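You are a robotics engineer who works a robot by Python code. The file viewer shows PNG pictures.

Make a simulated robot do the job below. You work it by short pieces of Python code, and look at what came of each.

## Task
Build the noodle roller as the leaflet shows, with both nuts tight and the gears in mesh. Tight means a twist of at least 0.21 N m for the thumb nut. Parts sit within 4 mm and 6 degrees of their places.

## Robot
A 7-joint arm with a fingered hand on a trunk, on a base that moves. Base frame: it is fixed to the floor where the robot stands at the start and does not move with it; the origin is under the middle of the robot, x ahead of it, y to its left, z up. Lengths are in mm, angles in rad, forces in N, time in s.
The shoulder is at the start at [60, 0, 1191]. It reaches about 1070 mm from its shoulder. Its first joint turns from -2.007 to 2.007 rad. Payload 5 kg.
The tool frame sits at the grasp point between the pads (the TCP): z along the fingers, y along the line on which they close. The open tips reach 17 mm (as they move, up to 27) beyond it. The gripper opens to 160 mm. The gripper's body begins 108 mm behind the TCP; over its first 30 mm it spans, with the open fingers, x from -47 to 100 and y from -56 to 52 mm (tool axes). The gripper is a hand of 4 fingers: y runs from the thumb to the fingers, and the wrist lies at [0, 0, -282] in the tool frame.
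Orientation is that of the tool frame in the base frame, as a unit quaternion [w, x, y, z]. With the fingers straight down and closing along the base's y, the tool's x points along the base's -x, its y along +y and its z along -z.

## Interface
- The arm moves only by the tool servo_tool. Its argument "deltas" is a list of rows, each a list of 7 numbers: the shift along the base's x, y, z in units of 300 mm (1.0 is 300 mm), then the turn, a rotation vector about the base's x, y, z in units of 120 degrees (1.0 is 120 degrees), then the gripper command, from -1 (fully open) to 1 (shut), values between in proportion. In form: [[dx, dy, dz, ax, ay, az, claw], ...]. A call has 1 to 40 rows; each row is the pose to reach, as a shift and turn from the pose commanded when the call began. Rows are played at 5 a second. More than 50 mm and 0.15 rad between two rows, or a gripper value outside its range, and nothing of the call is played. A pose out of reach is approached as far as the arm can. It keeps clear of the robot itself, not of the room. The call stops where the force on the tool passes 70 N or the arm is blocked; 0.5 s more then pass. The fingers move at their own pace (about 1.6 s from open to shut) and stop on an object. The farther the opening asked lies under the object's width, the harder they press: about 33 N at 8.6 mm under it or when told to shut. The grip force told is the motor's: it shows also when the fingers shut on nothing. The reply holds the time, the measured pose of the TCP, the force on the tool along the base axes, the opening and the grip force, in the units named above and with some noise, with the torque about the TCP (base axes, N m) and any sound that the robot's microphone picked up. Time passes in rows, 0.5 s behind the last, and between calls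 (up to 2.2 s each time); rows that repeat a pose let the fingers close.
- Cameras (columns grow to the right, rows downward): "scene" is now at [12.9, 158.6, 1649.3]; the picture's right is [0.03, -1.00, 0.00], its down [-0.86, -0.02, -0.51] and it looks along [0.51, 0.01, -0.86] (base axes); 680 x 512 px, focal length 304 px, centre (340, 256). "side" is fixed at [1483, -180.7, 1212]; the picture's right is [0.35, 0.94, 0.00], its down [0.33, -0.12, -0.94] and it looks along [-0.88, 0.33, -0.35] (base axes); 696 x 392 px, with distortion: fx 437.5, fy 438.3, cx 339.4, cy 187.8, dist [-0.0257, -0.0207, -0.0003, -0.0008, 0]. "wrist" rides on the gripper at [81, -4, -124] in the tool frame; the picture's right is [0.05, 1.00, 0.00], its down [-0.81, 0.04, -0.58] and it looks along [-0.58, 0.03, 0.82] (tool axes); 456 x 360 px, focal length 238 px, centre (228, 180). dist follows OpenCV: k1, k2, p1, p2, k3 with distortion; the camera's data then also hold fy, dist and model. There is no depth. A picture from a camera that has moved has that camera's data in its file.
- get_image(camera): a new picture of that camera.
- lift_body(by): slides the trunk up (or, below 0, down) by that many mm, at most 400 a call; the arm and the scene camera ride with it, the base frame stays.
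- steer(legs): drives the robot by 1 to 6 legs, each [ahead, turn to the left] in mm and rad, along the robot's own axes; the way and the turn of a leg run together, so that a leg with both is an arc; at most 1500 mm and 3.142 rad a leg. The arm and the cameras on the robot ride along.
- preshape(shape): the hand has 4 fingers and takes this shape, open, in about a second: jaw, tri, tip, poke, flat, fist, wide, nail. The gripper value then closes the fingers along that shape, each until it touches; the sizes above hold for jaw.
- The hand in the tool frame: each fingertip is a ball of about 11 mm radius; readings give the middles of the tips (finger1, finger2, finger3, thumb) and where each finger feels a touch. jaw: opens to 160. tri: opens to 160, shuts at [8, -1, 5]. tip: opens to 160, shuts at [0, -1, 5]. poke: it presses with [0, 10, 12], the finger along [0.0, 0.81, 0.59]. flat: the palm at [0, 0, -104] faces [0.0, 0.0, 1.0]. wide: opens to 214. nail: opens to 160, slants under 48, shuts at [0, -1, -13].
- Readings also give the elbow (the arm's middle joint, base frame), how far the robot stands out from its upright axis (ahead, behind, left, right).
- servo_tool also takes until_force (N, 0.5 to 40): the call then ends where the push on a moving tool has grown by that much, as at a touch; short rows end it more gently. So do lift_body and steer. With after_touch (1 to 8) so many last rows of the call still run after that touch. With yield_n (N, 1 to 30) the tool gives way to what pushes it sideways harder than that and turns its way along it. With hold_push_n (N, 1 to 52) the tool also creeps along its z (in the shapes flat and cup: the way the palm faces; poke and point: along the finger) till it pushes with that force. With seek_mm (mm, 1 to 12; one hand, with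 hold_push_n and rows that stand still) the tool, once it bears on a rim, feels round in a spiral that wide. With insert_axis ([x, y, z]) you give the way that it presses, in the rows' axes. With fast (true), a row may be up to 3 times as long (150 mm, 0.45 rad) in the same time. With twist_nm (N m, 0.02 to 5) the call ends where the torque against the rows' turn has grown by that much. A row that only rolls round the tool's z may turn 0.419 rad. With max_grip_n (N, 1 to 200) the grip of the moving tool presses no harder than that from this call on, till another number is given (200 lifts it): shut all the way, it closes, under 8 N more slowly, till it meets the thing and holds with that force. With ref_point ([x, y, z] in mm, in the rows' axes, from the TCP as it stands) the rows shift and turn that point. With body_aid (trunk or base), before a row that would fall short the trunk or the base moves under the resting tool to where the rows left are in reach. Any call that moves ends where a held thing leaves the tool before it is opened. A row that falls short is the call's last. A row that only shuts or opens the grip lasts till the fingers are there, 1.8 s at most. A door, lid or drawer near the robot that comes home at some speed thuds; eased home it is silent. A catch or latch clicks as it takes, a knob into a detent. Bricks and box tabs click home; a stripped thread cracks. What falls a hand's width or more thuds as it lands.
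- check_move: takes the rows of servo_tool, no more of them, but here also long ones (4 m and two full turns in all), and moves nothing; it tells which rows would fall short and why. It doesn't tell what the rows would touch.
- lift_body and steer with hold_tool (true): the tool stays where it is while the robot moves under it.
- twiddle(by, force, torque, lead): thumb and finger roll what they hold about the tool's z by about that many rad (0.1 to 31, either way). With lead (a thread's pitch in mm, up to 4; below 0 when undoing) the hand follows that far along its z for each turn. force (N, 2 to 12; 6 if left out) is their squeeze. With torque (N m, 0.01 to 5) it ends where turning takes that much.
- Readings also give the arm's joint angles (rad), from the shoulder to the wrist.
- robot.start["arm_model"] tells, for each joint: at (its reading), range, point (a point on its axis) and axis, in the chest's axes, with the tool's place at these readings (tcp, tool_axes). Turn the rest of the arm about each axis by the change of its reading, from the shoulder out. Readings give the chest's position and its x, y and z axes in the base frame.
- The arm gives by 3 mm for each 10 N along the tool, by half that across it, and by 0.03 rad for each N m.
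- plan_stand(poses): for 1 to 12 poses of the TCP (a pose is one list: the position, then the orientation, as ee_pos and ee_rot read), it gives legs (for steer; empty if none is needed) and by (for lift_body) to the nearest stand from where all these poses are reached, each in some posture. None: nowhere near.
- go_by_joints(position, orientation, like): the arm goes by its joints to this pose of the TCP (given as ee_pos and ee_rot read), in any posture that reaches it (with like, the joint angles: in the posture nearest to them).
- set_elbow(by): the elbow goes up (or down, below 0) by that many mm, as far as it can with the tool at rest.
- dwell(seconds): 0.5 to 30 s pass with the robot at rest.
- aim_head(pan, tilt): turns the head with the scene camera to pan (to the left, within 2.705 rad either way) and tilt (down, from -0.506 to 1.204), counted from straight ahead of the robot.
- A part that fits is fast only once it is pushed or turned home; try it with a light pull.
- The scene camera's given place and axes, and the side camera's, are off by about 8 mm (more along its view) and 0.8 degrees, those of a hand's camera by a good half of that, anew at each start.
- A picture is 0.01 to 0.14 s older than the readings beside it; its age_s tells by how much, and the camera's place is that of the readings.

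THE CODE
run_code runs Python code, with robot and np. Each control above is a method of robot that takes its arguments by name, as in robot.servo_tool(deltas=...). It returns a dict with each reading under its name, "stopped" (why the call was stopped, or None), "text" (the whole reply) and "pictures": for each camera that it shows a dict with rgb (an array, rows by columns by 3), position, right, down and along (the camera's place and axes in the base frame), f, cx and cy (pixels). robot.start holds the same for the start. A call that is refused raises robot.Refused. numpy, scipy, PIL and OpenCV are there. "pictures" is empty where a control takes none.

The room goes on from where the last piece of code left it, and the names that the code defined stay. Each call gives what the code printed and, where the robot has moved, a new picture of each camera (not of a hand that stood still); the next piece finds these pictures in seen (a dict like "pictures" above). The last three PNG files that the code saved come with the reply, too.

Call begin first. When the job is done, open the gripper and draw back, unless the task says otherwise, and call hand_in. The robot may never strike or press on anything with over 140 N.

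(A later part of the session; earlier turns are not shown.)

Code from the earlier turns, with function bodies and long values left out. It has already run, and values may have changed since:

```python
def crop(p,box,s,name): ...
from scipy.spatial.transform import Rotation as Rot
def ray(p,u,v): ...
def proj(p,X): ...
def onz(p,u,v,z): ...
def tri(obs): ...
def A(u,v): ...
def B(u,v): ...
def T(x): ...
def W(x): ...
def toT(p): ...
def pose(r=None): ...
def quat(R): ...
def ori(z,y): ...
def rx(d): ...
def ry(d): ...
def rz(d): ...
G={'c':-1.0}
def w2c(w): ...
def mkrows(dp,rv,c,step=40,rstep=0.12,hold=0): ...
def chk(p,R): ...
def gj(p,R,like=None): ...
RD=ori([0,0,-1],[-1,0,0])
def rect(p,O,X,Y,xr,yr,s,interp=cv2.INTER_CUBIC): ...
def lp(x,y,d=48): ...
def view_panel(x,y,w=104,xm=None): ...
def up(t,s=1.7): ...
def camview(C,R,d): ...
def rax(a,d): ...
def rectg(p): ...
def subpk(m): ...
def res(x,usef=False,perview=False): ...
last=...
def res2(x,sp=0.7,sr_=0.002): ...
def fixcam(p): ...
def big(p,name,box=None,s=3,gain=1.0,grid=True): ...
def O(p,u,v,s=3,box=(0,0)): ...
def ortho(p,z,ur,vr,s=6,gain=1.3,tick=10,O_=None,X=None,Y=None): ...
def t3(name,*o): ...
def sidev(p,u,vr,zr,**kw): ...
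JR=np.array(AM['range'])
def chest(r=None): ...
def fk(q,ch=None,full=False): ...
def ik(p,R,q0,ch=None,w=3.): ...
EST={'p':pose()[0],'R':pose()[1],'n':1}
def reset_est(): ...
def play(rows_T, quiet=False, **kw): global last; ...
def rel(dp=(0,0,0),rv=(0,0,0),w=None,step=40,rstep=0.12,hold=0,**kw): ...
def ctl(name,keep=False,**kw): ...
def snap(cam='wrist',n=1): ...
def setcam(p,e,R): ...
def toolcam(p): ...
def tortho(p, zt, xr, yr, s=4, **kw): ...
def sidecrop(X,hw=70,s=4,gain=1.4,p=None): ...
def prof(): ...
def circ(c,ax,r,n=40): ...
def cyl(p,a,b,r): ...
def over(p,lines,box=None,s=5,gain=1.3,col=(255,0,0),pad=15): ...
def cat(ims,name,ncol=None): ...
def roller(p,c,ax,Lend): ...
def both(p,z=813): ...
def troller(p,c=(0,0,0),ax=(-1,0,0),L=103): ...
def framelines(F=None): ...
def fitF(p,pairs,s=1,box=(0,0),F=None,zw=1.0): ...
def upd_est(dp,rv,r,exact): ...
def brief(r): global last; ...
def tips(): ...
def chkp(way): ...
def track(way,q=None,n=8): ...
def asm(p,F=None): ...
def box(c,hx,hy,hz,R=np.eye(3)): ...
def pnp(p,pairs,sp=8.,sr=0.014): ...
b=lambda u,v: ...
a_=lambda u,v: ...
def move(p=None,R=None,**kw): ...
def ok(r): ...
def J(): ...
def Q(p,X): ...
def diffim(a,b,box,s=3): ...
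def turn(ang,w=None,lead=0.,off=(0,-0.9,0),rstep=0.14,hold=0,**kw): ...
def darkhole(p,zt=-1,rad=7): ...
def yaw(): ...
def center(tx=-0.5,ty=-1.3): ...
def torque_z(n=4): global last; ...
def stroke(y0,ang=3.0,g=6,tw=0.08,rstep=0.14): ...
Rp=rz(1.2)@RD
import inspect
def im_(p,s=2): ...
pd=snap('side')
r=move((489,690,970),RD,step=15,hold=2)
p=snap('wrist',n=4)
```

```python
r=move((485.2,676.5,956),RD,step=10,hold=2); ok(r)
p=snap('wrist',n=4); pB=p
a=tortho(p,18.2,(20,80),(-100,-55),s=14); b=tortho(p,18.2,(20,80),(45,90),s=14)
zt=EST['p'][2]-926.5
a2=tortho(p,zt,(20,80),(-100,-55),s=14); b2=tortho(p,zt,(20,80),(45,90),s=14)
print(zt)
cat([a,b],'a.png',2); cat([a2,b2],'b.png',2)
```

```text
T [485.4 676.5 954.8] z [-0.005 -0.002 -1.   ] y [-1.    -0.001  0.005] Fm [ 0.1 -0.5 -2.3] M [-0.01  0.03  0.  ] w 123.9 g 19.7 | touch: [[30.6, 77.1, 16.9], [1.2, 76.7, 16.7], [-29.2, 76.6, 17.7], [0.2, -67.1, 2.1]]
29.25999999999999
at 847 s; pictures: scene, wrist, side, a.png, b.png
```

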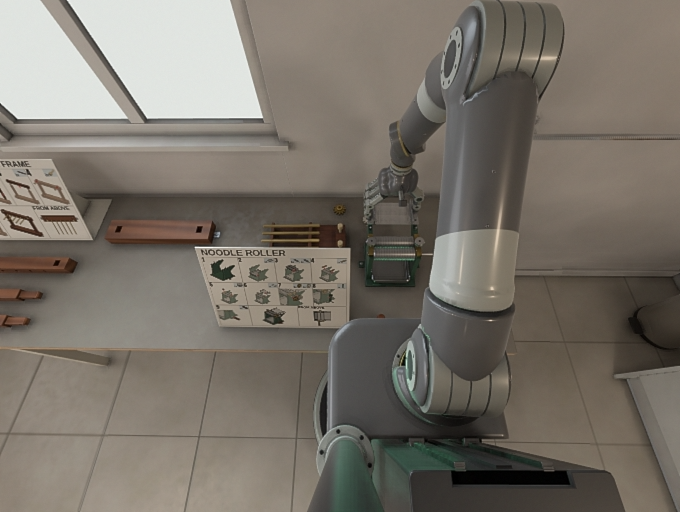

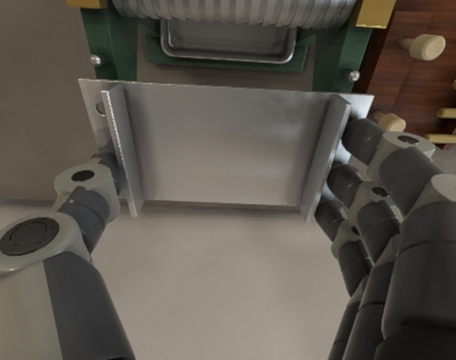

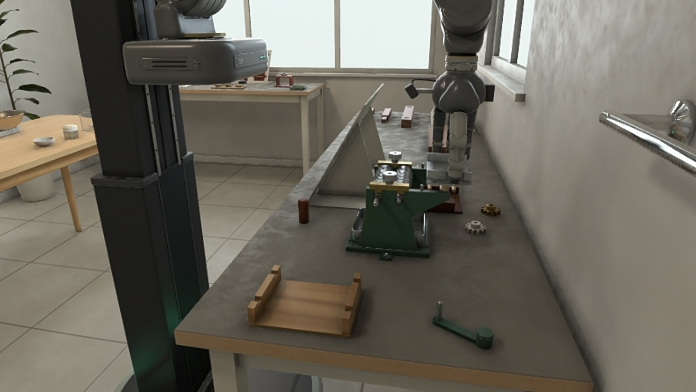

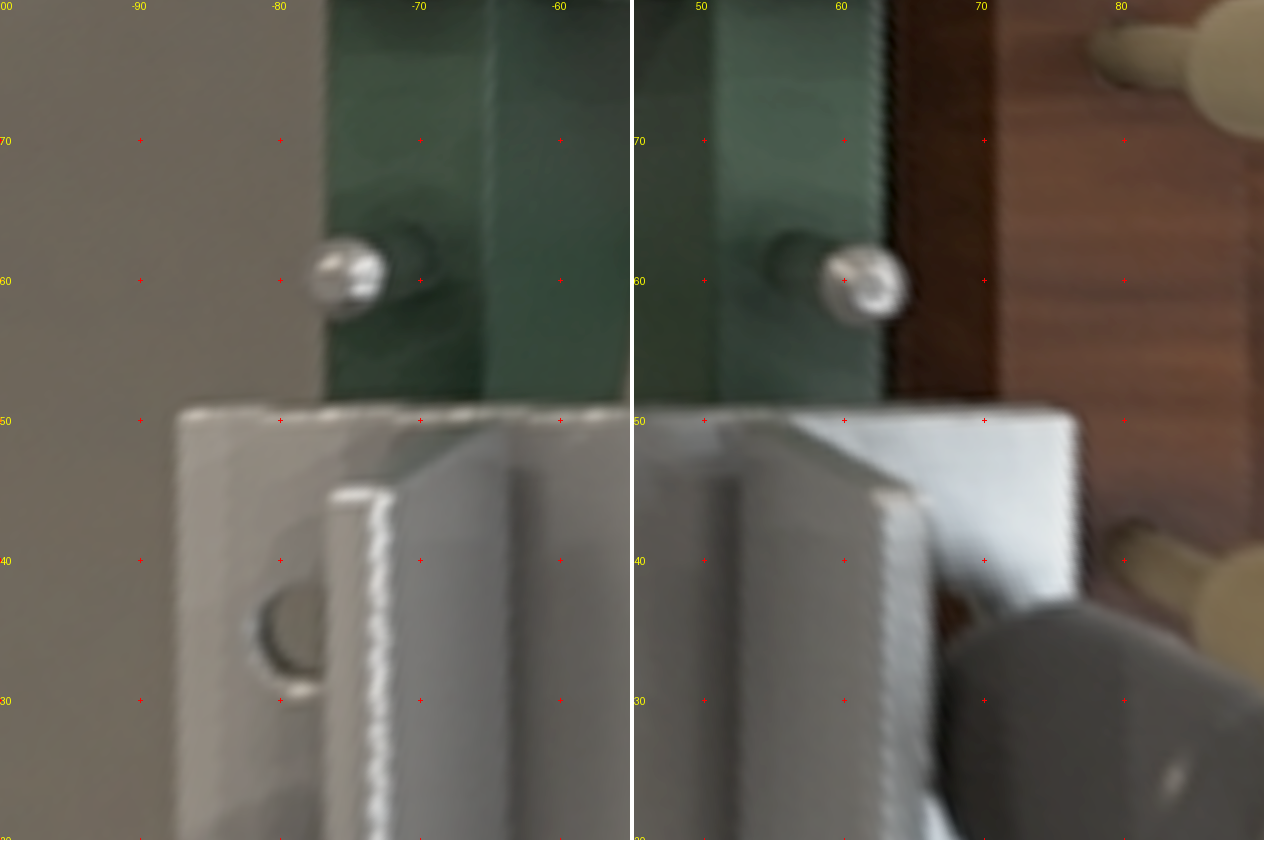

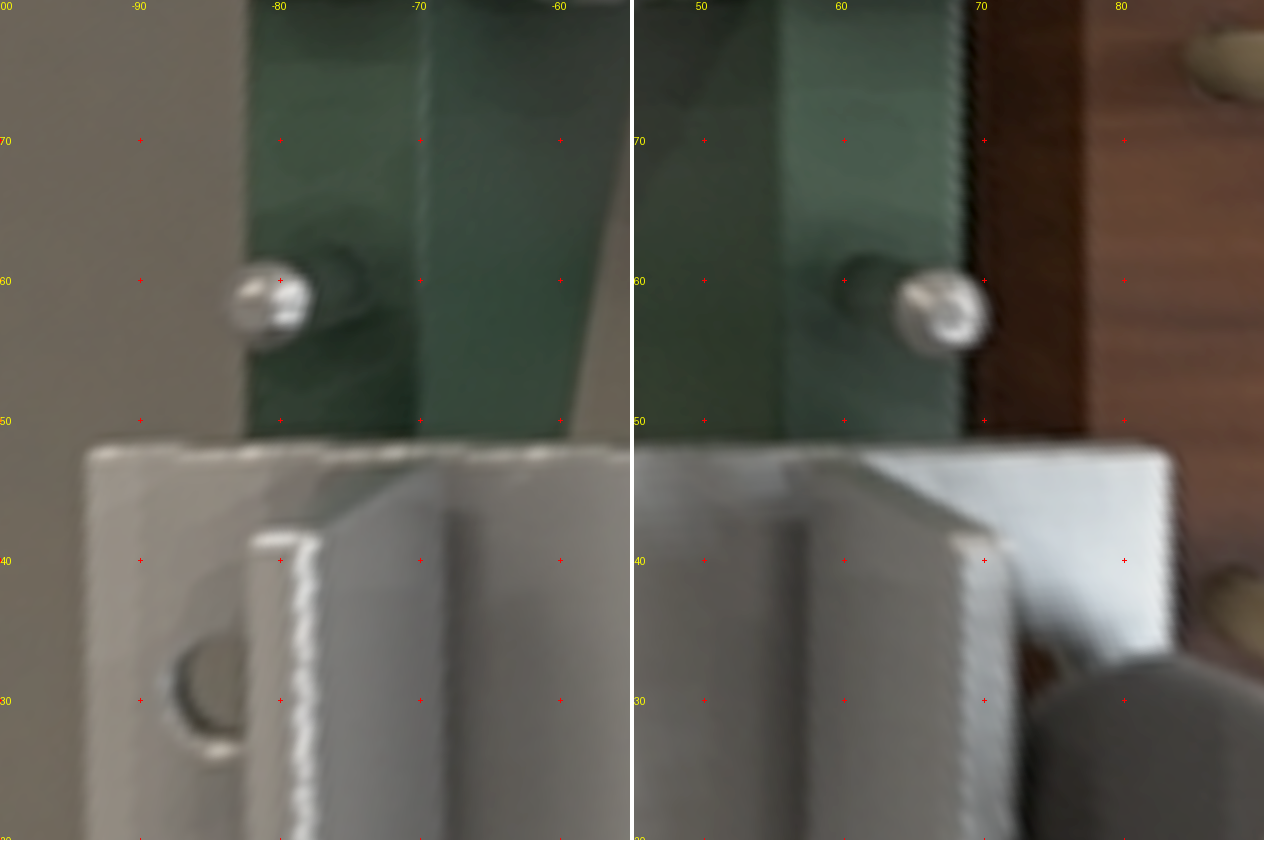

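```python
r=rel((1.5,-23.4,0.5),step=8,hold=2); ok(r)
p=snap('wrist',n=3)
a=tortho(p,18.2,(15,60),(-100,-55),s=14)
r=rel((0,0,-17),step=1.5,until_force=4)
print(r['stopped'], r['ft_force'], r['torque'], r.get('touch'))
p=snap('wrist',n=3)
b=tortho(p,18.2,(15,60),(-100,-55),s=14)
cat([a,b],'a.png',2); im_(p,3).save('b.png')
cat([sidecrop((563,630,925),40,12)],'c.png',1)
```

```text
T [486.5 652.9 956.7] z [-0.005 -0.002 -1.   ] y [-1.    -0.001  0.005] Fm [-0.2  0.1 -1.6] M [ 0.02  0.   -0.05] w 123.9 g 19.8 | touch: [[30.8, 76.8, 16.3], [1.3, 77.5, 17.8], [-28.6, 77.4, 18.4], [-0.1, -66.5, 2.2]]
T [485.3 651.8 943.2] z [-0.006  0.001 -1.   ] y [-1.    -0.     0.006] F [-0.7 -1.4  0. ] M [-0.02  0.14 -0.06] w 123.7 g 20.0 | touch: [[32.2, 75.8, 15.8], [0.5, 76.7, 16.6], [-28.9, 77.1, 18.6], [0.0, -67.7, 2.1]] / stopped in row 12: force
stopped in row 12: the force on the tool changed by as much as was asked; the commanded pose now lies on the row's line, as far along as the tool got [-1.3, -0.8, 0.0] [0.05, 0.13, -0.06] [[32.2, 75.8, 15.8], [0.5, 76.7, 16.6], [-28.9, 77.1, 18.6], [0.0, -67.7, 2.1]]
at 851 s; pictures: scene, wrist, side, a.png, b.png, c.png
```

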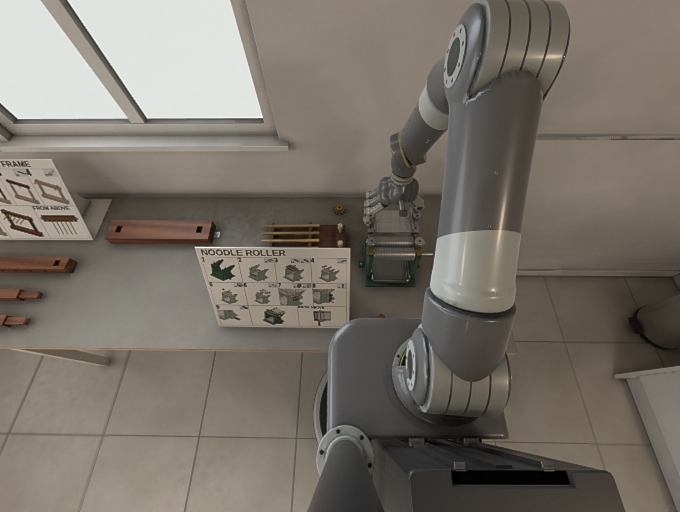

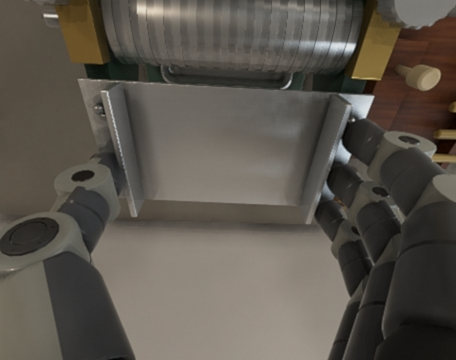

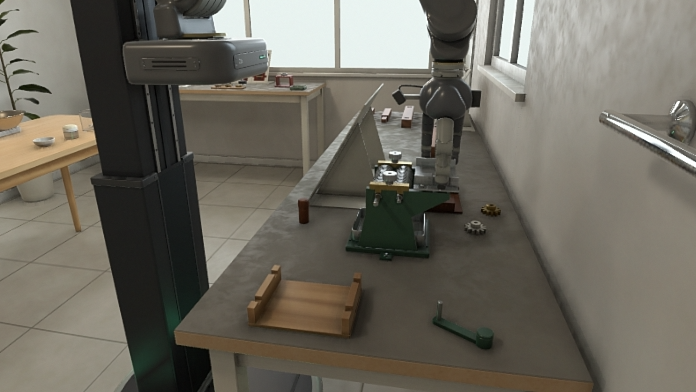

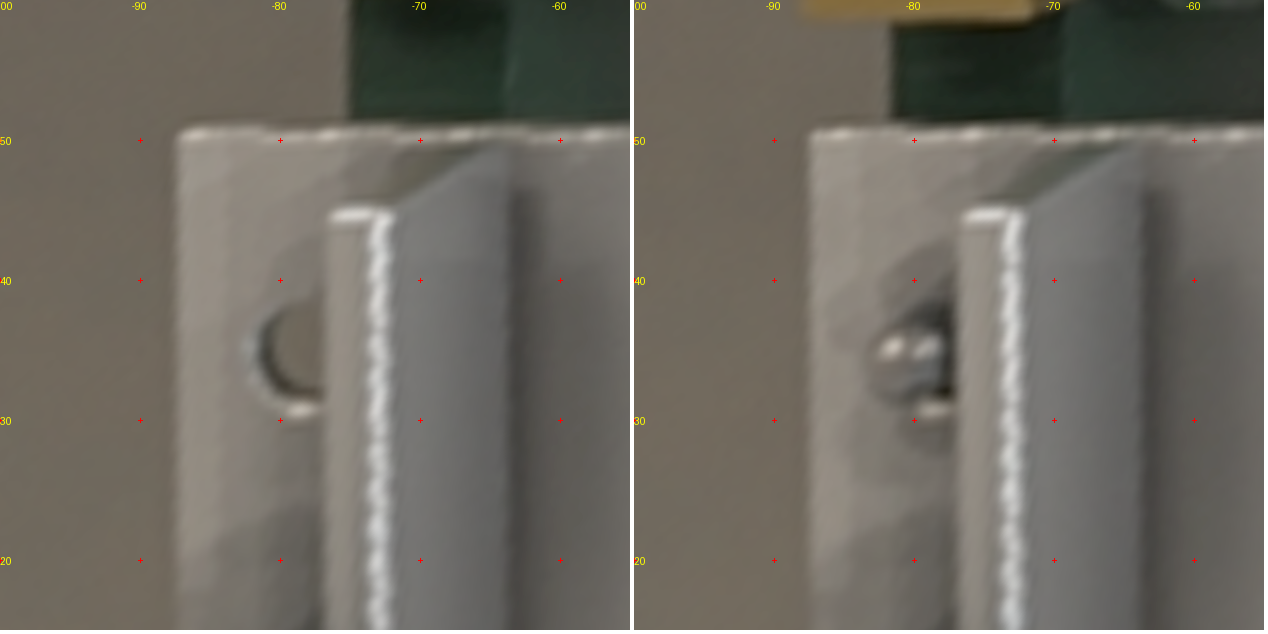

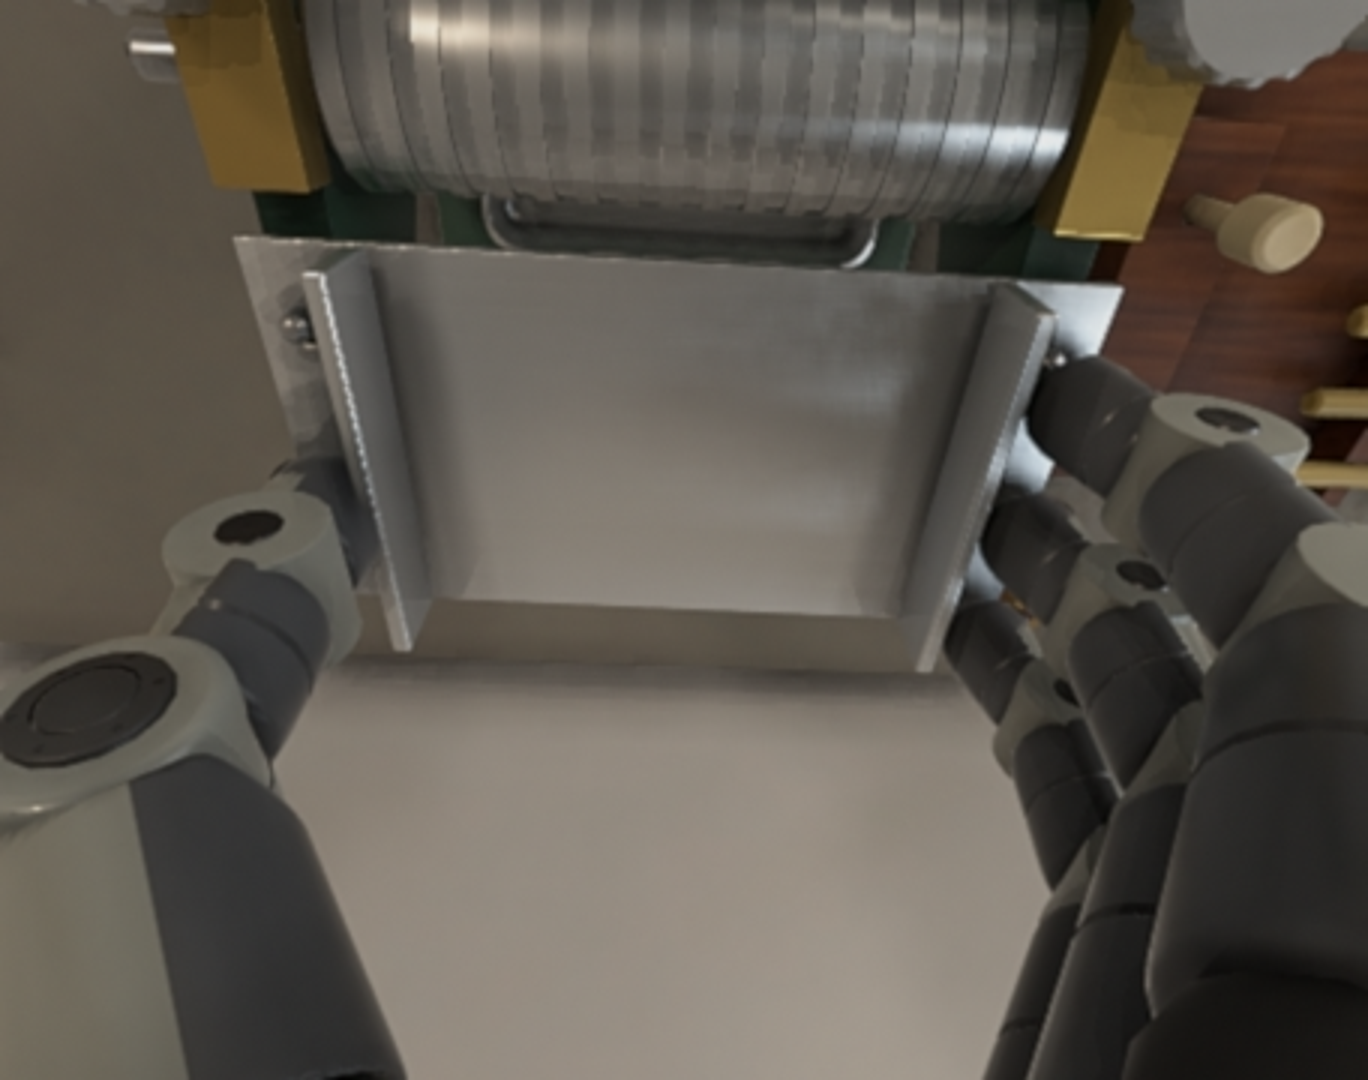

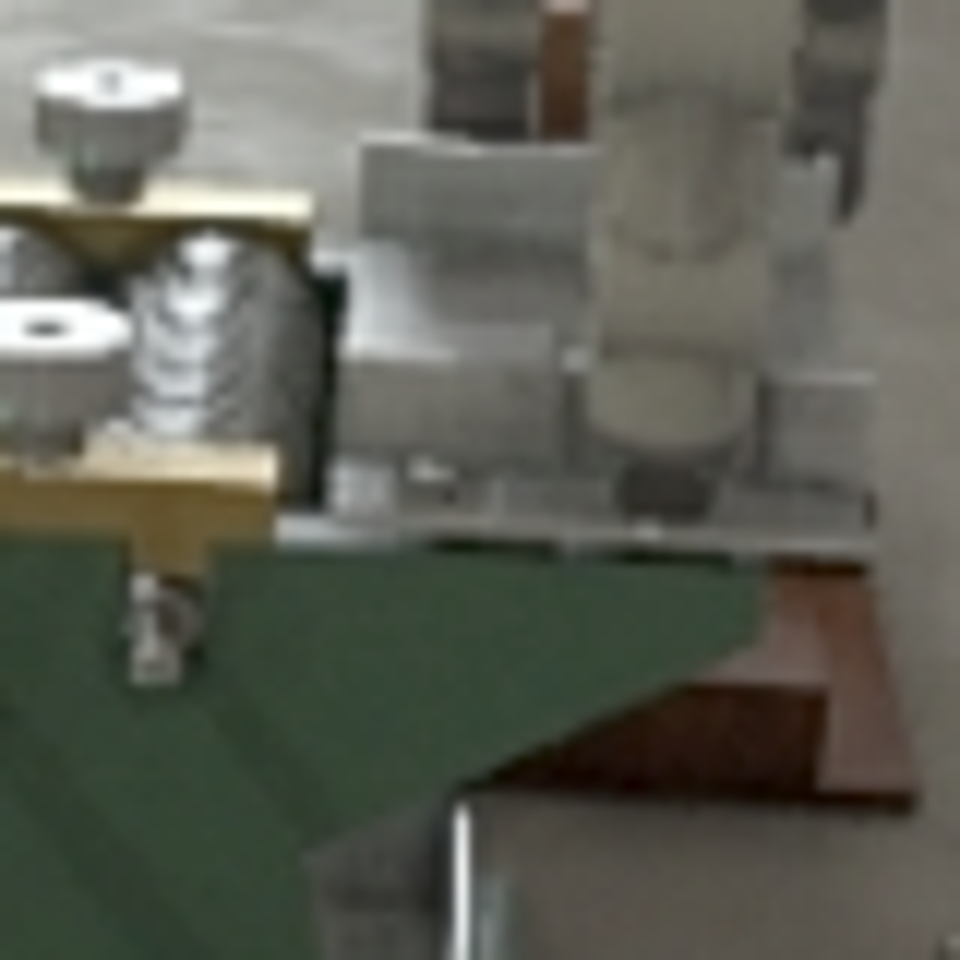

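```python
r=rel(w=124,hold=2)
r=rel(w=132,hold=2)
r=rel(w=145,hold=2)
print([l for l in r['text'].split('\n') if 'sound' in l or 'heard' in l])
r=rel((0,0,35),step=8,hold=2); ok(r)
p=snap('wrist',n=4)
cat([ortho(p,920.2,(395,590),(580,700),s=7)],'a.png',1)
cat([sidecrop((563,630,925),40,12)],'c.png',1)
```

```text
T [486.3 653.  942.5] z [-0.007  0.004 -1.   ] y [-1.     0.001  0.007] Fm [-0.1 -0.2  0.5] M [-0.01  0.12 -0.07] w 123.8 g 0.0 | touch: [[35.1, 70.0, 11.9], -, -, [-0.9, -65.0, 3.0]]
T [485.9 652.8 942.2] z [-0.005  0.003 -1.   ] y [-1.    -0.001  0.005] Fm [ 0.2 -0.   0.1] M [ 0.02 -0.03  0.  ] w 132.0 g 0.1 | 
T [486.  653.  942.2] z [-0.005  0.003 -1.   ] y [-1.    -0.001  0.005] Fm [-0.  -0.2 -0. ] M [ 0.    0.01 -0.02] w 143.7 g 0.0 | 
[]
T [484.8 654.1 977.8] z [-0.004  0.005 -1.   ] y [-1.    -0.001  0.004] Fm [-0.3  0.2  0.1] M [0.02 0.03 0.02] w 143.7 g 0.1 |
at 856 s; pictures: scene, wrist, side, a.png, c.png
```

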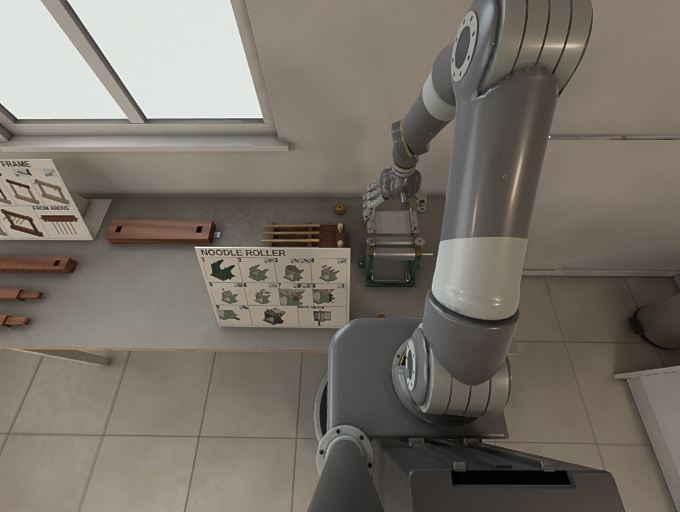

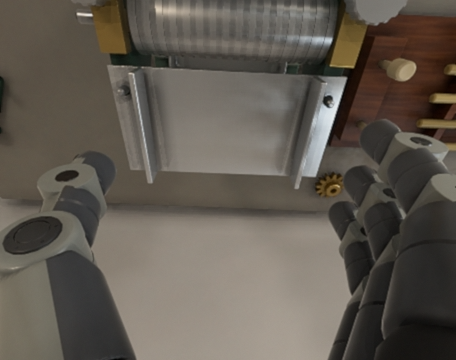

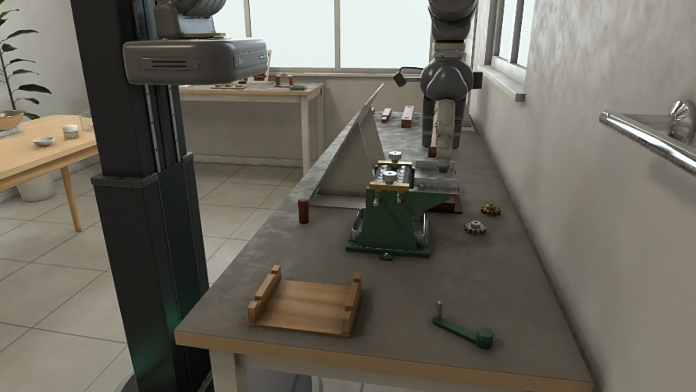

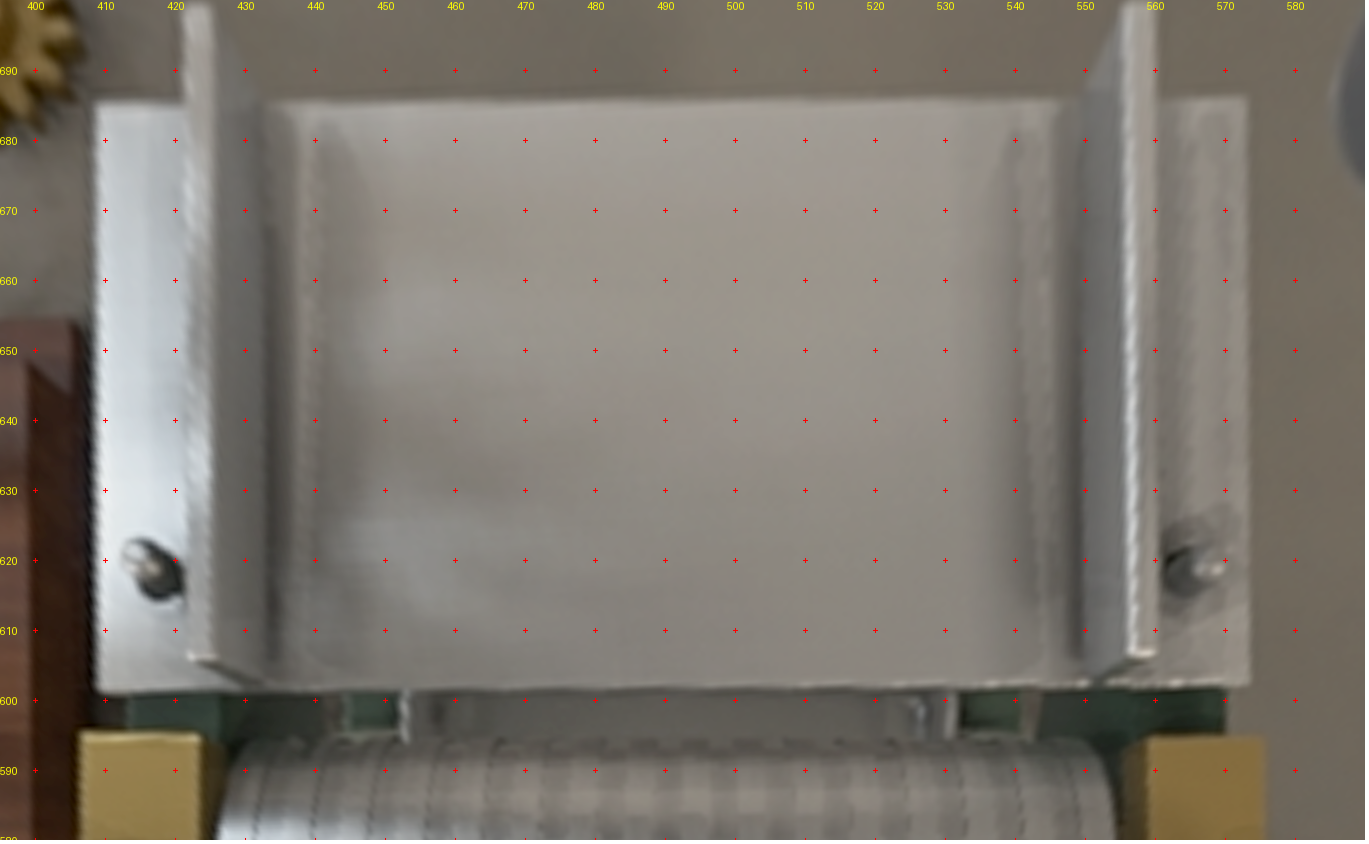

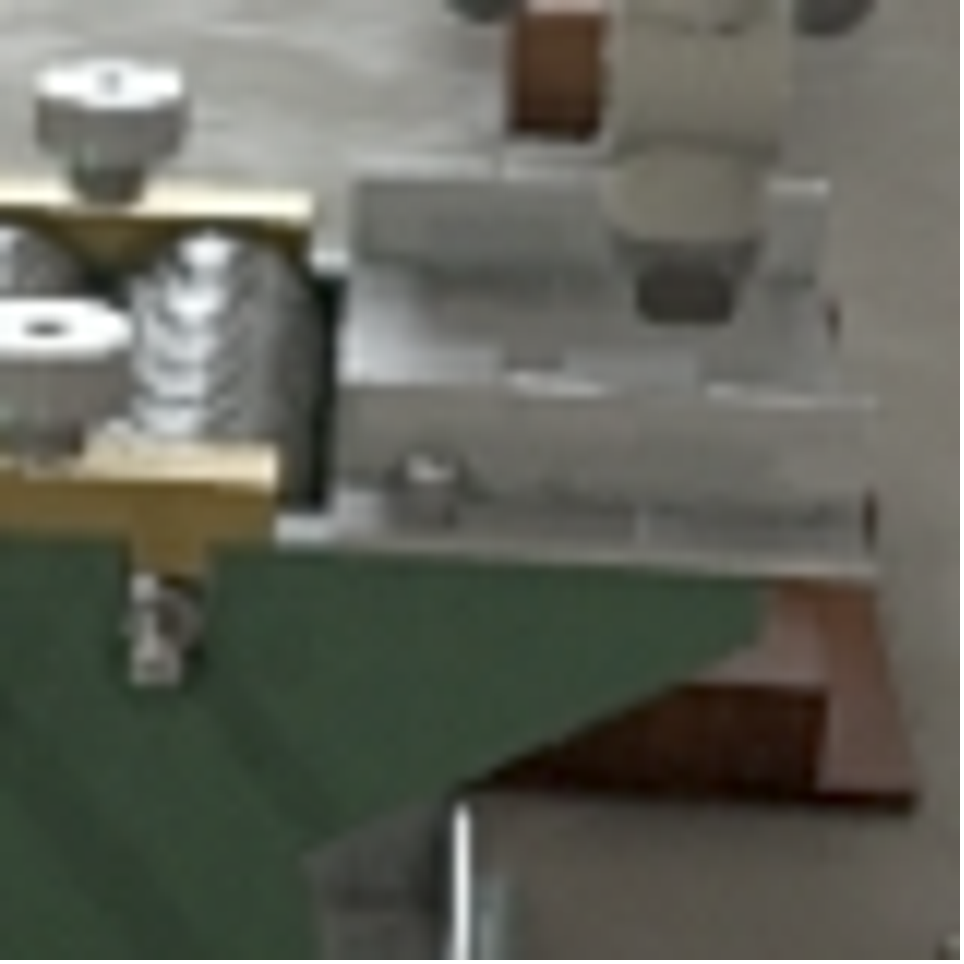

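```python
RH=ry(90)@RD
print(RH)
for j in robot.start['arm_model']['joints'] if isinstance(robot.start['arm_model'],dict) and 'joints' in robot.start['arm_model'] else []:
    print(j)
way=[((520,653,1020),RD),((700,560,1000),ry(45)@RD),((690,535,903),RH),((600,535,903),RH),((600,577,903),RH)]
print(track(way))
print(chkp(way))
```

```text
[[ 0. -0. -1.]
 [-1.  0.  0.]
 [ 0.  1. -0.]]
[ 0.14  0.59  0.09  1.94 -0.28  0.72 -1.73] 0.0 elbow [ 522.  392. 1599.]
[ 1.09  0.96  0.4   1.65 -0.14  1.36 -2.86] 0.0 elbow [ 783.  321. 1492.]
[ 1.47  2.16  1.45  0.94 -1.57  2.47 -2.98] 1.0 elbow [ 807.  221. 1079.]
[ 1.62  2.33  1.5   1.26 -1.57  2.22 -2.63] 0.0 elbow [ 774.  177. 1030.]
[ 1.46  2.31  1.58  1.13 -1.54  2.22 -2.65] 0.0 elbow [ 774.  222. 1039.]
[ 1.456  2.308  1.576  1.129 -1.538  2.22  -2.654]
would fall short: row 9 (row 9: the arm would meet the robot's body; short by 4.0 mm and 0.035 rad; another posture of the arm reaches the last pose; with body_aid the robot looks for a place from which the rows are in reach)
at 856 s; pictures: scene, wrist, side
```

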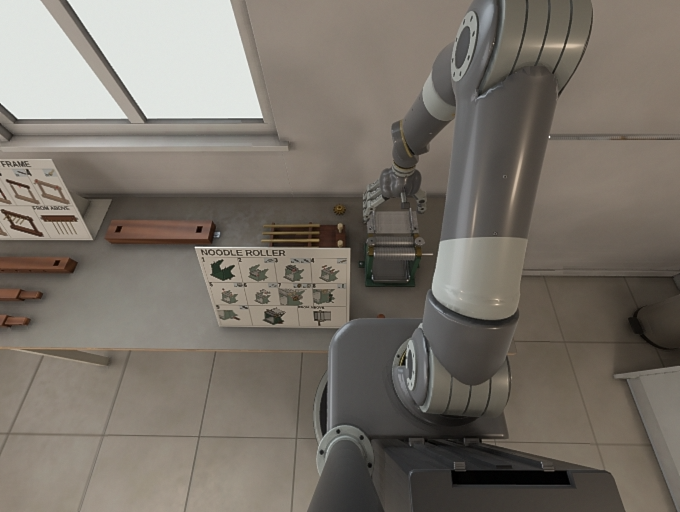

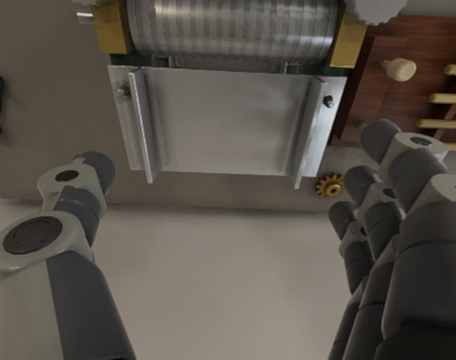

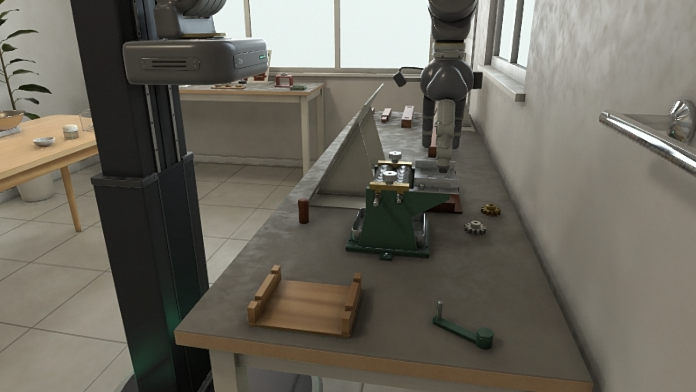

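```python
am=robot.start['arm_model']
print(am)
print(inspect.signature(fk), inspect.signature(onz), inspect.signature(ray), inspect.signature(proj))
print(fk(np.array(last['joint angles']),full=True))
ps=snap('scene')
for nm,uv in dict(bin_left=(1262,650),bin_near=(1340,700),cab=(1252,757),wallfloor=(1200,552)).items():
    print(nm, onz(ps,uv[0]/2,uv[1]/2,0))
```

```text
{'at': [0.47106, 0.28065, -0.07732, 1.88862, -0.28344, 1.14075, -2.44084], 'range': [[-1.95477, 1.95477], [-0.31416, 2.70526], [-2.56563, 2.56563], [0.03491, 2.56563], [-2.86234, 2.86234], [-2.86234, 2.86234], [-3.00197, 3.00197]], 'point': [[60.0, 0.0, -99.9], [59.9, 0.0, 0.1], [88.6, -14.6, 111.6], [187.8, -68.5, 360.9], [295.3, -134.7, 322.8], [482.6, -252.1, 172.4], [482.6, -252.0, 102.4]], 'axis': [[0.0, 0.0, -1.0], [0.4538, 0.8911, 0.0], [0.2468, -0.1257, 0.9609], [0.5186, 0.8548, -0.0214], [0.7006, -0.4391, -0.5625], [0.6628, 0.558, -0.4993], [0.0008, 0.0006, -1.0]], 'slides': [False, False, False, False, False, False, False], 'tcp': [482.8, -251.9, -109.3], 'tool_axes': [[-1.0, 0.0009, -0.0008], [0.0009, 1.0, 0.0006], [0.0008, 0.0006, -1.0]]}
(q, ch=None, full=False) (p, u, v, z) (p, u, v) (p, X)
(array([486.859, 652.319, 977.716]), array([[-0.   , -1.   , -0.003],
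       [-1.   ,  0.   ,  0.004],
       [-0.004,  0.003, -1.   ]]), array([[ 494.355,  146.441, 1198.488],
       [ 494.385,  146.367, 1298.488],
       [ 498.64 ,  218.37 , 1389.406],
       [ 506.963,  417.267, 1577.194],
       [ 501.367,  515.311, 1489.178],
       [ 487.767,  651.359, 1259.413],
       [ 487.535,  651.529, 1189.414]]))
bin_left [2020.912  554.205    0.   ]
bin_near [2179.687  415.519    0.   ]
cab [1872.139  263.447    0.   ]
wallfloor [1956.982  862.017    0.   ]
at 856 s; pictures: none, as the robot has not moved
```

```python
import dis
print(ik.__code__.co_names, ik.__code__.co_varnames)
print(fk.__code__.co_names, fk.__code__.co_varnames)
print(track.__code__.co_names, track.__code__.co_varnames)
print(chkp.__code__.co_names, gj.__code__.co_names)
dis.dis(fk)
```

```text
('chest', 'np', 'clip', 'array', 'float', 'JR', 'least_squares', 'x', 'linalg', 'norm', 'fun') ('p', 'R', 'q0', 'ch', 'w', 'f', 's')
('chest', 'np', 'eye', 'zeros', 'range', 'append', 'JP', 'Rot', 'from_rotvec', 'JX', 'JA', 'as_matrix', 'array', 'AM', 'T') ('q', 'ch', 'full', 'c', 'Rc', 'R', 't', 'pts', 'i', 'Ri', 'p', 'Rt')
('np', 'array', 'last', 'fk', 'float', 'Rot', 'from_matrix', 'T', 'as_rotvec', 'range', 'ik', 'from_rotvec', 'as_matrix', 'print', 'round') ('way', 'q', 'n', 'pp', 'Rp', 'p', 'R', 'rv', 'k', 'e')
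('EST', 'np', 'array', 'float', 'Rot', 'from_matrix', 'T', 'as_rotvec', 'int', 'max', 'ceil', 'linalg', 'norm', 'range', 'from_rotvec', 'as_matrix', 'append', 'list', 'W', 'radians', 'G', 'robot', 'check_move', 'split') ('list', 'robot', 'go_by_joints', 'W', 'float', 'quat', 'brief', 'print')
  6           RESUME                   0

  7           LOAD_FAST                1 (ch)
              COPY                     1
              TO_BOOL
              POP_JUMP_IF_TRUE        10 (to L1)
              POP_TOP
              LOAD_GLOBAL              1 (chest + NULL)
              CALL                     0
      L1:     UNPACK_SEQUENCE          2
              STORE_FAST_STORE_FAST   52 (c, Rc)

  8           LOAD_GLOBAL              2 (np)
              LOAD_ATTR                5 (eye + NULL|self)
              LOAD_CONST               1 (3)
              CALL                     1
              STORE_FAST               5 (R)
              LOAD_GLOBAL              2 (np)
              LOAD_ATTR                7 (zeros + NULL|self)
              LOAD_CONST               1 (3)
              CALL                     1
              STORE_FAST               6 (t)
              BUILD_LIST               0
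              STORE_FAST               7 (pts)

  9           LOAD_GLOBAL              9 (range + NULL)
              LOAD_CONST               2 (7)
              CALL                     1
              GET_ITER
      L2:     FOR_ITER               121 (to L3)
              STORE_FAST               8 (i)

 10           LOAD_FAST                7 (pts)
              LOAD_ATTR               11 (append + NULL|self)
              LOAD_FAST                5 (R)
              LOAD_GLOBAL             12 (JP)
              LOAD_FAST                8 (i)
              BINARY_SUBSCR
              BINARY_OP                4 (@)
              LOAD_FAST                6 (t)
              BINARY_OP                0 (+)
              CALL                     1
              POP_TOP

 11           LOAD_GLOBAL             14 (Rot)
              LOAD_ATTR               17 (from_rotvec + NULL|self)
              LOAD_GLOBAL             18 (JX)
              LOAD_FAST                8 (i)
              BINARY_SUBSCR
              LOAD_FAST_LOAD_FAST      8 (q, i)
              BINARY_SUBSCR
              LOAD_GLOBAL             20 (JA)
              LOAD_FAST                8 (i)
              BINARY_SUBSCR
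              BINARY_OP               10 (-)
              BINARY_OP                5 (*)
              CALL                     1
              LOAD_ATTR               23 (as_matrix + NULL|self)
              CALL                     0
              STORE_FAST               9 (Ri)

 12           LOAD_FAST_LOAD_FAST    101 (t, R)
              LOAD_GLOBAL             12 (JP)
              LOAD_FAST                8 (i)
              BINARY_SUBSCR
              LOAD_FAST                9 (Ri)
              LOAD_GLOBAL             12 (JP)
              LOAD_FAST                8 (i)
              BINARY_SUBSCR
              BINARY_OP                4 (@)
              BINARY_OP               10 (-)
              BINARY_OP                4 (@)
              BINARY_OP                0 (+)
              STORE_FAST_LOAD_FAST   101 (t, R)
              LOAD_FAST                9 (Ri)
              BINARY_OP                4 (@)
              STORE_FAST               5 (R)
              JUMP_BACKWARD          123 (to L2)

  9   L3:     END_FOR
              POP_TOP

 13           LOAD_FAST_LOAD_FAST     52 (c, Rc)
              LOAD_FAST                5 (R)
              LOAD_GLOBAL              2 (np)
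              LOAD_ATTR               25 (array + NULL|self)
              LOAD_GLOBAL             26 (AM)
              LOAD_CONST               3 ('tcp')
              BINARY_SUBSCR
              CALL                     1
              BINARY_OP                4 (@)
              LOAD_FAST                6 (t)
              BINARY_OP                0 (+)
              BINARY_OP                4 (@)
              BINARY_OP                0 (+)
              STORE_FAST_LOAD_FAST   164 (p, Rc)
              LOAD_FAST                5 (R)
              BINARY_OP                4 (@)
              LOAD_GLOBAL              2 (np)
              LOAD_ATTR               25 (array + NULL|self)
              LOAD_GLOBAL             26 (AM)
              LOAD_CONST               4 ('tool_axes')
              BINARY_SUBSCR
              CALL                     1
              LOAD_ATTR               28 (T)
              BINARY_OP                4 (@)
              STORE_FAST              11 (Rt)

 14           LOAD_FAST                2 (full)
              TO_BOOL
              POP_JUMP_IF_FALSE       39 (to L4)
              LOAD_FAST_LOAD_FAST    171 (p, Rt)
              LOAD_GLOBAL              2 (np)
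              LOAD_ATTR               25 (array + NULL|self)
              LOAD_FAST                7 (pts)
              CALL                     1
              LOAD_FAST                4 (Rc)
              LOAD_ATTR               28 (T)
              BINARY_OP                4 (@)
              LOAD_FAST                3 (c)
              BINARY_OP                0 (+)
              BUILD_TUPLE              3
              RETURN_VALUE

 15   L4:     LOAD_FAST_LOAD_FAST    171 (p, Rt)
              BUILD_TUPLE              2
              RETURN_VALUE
at 856 s; pictures: none, as the robot has not moved
```

```python
from scipy.optimize import least_squares
JRa=np.array(JR)
def stand(u,v,z,hd=0): return (np.array([u,v,z],float), rz(90+hd))
print(chest())
def scan(p,R,ch,n=12,seed=0,show=3):
    rng=np.random.default_rng(seed); out=[]
    for j3 in np.linspace(-2.2,2.2,n):
        for q5 in (-1.5,1.5):
            q0=np.array([0.5,1.3,j3,1.3,q5,1.5,0.])
            def f(x):
                q=np.r_[x[:2],j3,x[2:]]; pp,RR=fk(q,ch)
                return np.r_[(pp-p)/100,Rot.from_matrix(RR@R.T).as_rotvec()]
            best=None
            for q7 in (-2,0.5,2):
                x0=np.r_[q0[:2],q0[3:6],q7]
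                idx=[0,1,3,4,5,6]
                s=least_squares(f,x0,bounds=(JRa[idx,0],JRa[idx,1]),max_nfev=40)
                if s.cost<1e-7:
                    best=np.r_[s.x[:2],j3,s.x[2:]];break
            if best is not None and best[5]>0:
                if not any(np.allclose(best,o,atol=0.02) for o in out): out.append(best)
    for q in out:
        P=fk(q,ch,True)[2]
        print('  ',np.round(q,2),'elbow',P[3].round(0))
for ch in [stand(495,87,1298),stand(495,87,1100),stand(850,-80,1150)]:
    print(ch[0])
    scan(np.array([640,540,903.]),RH,ch,n=9)
```

```text
(array([ 495.101,   86.464, 1298.4  ]), array([[-0.013, -1.   , -0.   ],
       [ 1.   , -0.013,  0.   ],
       [-0.   , -0.   ,  1.   ]]))
[ 495.   87. 1298.]
   [ 0.83  1.6   0.    1.13 -0.11  2.39  2.53] elbow [ 778.  408. 1247.]
   [ 1.44  1.99  1.1   1.13 -1.02  2.1  -2.87] elbow [ 835.  226. 1126.]
   [ 1.53  2.35  1.65  1.13 -1.77  2.44 -2.78] elbow [ 770.  197. 1028.]
[ 495.   87. 1100.]
   [ 0.83  1.12  0.    1.55 -0.16  2.47  2.52] elbow [ 763.  394. 1234.]
   [ 1.55  1.57  1.1   1.55 -0.61  1.92 -2.66] elbow [ 881.  190. 1081.]
   [ 1.66  2.12  1.65  1.55 -1.28  2.13 -2.25] elbow [829. 156. 901.]
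   [ 1.47  2.5   2.2   1.55 -1.96  2.63 -2.28] elbow [740. 203. 804.]
[ 850.  -80. 1150.]
   [-0.28  1.32 -0.55  1.54  0.73  2.72  2.42] elbow [ 763.  354. 1213.]
   [0.13 1.21 0.   1.53 0.8  1.98 2.88] elbow [ 898.  353. 1250.]
   [ 0.88  1.69  1.1   1.53 -0.04  1.11 -2.47] elbow [1121.  252. 1086.]
   [ 0.99  2.24  1.65  1.53 -1.04  1.26 -1.88] elbow [1084.  180.  912.]
   [ 0.79  2.6   2.2   1.53 -1.67  1.64 -1.78] elbow [984. 157. 830.]
at 856 s; pictures: none, as the robot has not moved
```

```python
def RHa(a,pitch=90): return ry(pitch)@rz(-a)@RD
r=move((500,640,1040),RD,step=30); ok(r)
r=ctl('preshape',shape='tip'); G['c']=-1
r=move((720,520,1040),RHa(30,20),w=30,step=30); ok(r)
print(J())
r=ctl('lift_body',by=-170,hold_tool=True); print(r['stopped']); print(J(), chest()[0])
reset_est()
way=[((700,535,960),RHa(30,60)),((670,535,903),RHa(30)),((595,535,903),RHa(30))]
print(chkp(way))
for p_,R_ in way:
    print(p_); scan(np.array(p_,float),R_,chest(),n=13)
```

```text
T [ 500.6  639.9 1041.5] z [ 0.004  0.003 -1.   ] y [-1.    -0.001 -0.004] F [-0.1  1.2  0.8] M [ 0.04 -0.01  0.  ] w 143.7 g 0.1 | 
T [ 500.5  639.7 1041.1] z [ 0.007  0.001 -1.   ] y [-1.    -0.    -0.007] F [ 0.3  1.1 -0.8] M [ 0.01 -0.02  0.01] w 158.9 g 0.1 | 
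T [ 720.1  520.6 1039. ] z [-0.352  0.007 -0.936] y [-0.808  0.502  0.308] F [-0.8  0.1 -0.7] M [-0.03 -0.02  0.02] w 34.5 g 8.8 | 
J [0.815, 0.565, 0.101, 1.979, 0.024, 1.002, -2.238] elbow [ 662.  316. 1605.] chest [ 495.   87. 1299.]
None
T [ 719.6  520.2 1039.6] z [-0.351  0.003 -0.937] y [-0.808  0.504  0.304] F [ 0.3  0.2 -1. ] M [-0.02 -0.    0.06] w 30.4 g 0.0 | 
None
J [0.808, 0.281, 0.094, 1.878, -0.159, 1.456, -2.283] elbow [ 594.  251. 1489.] chest [ 495.   86. 1128.]
None [ 494.621   86.291 1127.9  ]
every row is in reach
(700, 535, 960)
   [ 0.36  0.95 -0.73  1.62 -0.02  2.48  2.84] elbow [ 632.  450. 1328.]
   [ 0.87  0.8   0.    1.62 -0.06  2.   -2.83] elbow [ 725.  346. 1369.]
   [ 1.14  0.84  0.37  1.62 -0.17  1.86 -2.59] elbow [ 769.  294. 1360.]
   [ 1.38  0.95  0.73  1.62 -0.36  1.77 -2.34] elbow [ 814.  239. 1328.]
   [ 1.58  1.18  1.1   1.62 -0.66  1.76 -2.05] elbow [ 858.  183. 1259.]
   [ 1.68  1.53  1.47  1.62 -1.1   1.9  -1.78] elbow [ 882.  147. 1141.]
   [ 1.65  1.9   1.83  1.62 -1.63  2.25 -1.68] elbow [ 864.  159. 1011.]
   [ 1.5   2.19  2.2   1.62 -2.3   2.8  -1.92] elbow [819. 205. 923.]
(670, 535, 903)
   [ 0.88  1.21  0.    1.43 -0.25  2.54  2.99] elbow [ 780.  389. 1228.]
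   [ 1.13  1.25  0.37  1.43 -0.27  2.26 -2.89] elbow [ 829.  323. 1213.]
   [ 1.37  1.39  0.73  1.43 -0.44  2.09 -2.54] elbow [ 865.  254. 1167.]
   [ 1.56  1.64  1.1   1.43 -0.73  2.04 -2.21] elbow [ 877.  191. 1083.]
   [ 1.66  1.96  1.47  1.43 -1.15  2.16 -1.95] elbow [852. 160. 976.]
   [ 1.63  2.27  1.83  1.43 -1.62  2.43 -1.87] elbow [799. 171. 888.]
   [ 1.49  2.47  2.2   1.43 -2.17  2.84 -2.04] elbow [747. 203. 838.]
(595, 535, 903)
   [ 0.5   1.18 -0.37  1.64 -0.2   2.78  2.54] elbow [ 681.  468. 1240.]
   [ 1.08  1.18  0.37  1.64 -0.07  2.03 -2.82] elbow [ 813.  338. 1240.]
   [ 1.35  1.34  0.73  1.64 -0.26  1.83 -2.46] elbow [ 861.  260. 1186.]
   [ 1.58  1.64  1.1   1.64 -0.61  1.77 -2.06] elbow [ 878.  183. 1083.]
   [ 1.7   2.05  1.47  1.64 -1.11  1.93 -1.73] elbow [837. 144. 945.]
   [ 1.67  2.42  1.83  1.64 -1.62  2.27 -1.63] elbow [760. 162. 845.]
   [ 1.49  2.63  2.2   1.64 -2.06  2.63 -1.75] elbow [698. 198. 801.]
at 863 s; pictures: scene, wrist, side
```

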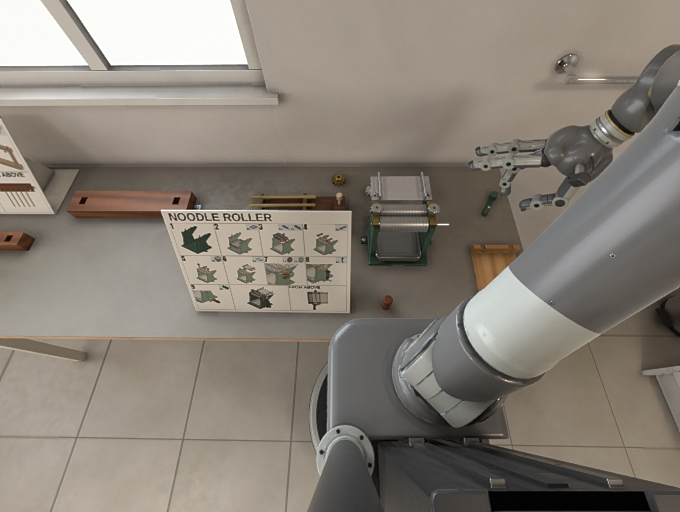

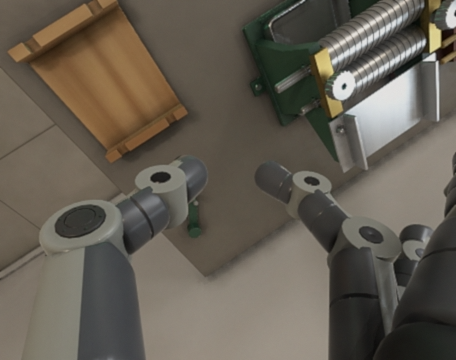

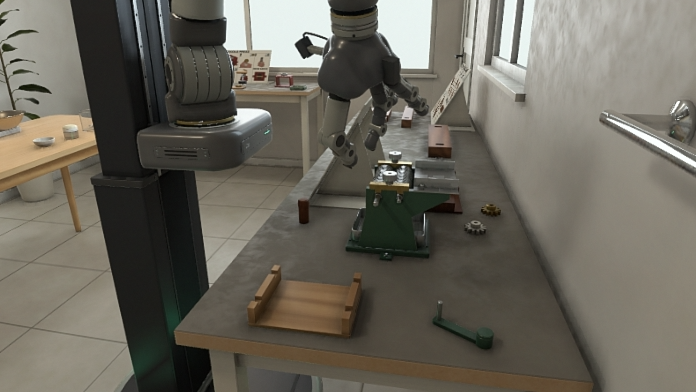

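```python
r=ctl('set_elbow',by=-130); print(r['stopped']); J(); reset_est()
way=[((700,535,980),RHa(30,55)),((680,535,930),RHa(30,80)),((665,535,903),RHa(30))]
print(chkp(way))
for p_,R_ in way:
    r=move(p_,R_,step=25); ok(r); J()
p=snap('wrist',n=4); pH1=p
cat([over(p,asm(p) if False else [],None,3) if False else im_(p,3)],'a.png',1)
```

```text
T [ 719.8  518.9 1039.1] z [-0.349  0.005 -0.937] y [-0.807  0.506  0.304] F [ 0.5  0.4 -1.5] M [0.03 0.02 0.  ] w 30.7 g 0.1 | 
None
J [1.766, 0.909, 1.534, 1.88, -1.054, 1.613, -1.56] elbow [ 804.  128. 1365.] chest [ 495.   86. 1128.]
every row is in reach
T [699.4 537.1 980.3] z [-0.818 -0.005 -0.576] y [-0.502  0.495  0.709] F [0.4 0.1 0.6] M [ 0.03 -0.07  0.  ] w 30.7 g 0.0 | 
J [1.66, 1.299, 1.351, 1.655, -0.909, 1.792, -1.834] elbow [ 870.  153. 1225.] chest [ 494.   86. 1128.]
T [680.8 536.  930.1] z [-0.985  0.001 -0.174] y [-0.15   0.5    0.853] F [-0.1 -0.1 -0.6] M [-0.03 -0.03  0.03] w 30.7 g 0.1 | 
J [1.621, 1.597, 1.244, 1.504, -0.845, 1.962, -2.028] elbow [ 882.  168. 1106.] chest [ 495.   86. 1128.]
T [664.9 535.  902.8] z [-1.    -0.002 -0.004] y [-0.004  0.501  0.865] F [-0.1 -0.4 -0.1] M [ 0.   -0.02 -0.02] w 30.7 g 0.1 | 
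J [1.597, 1.721, 1.196, 1.443, -0.827, 2.03, -2.114] elbow [ 875.  179. 1056.] chest [ 495.   86. 1128.]
at 870 s; pictures: scene, wrist, side, a.png
```

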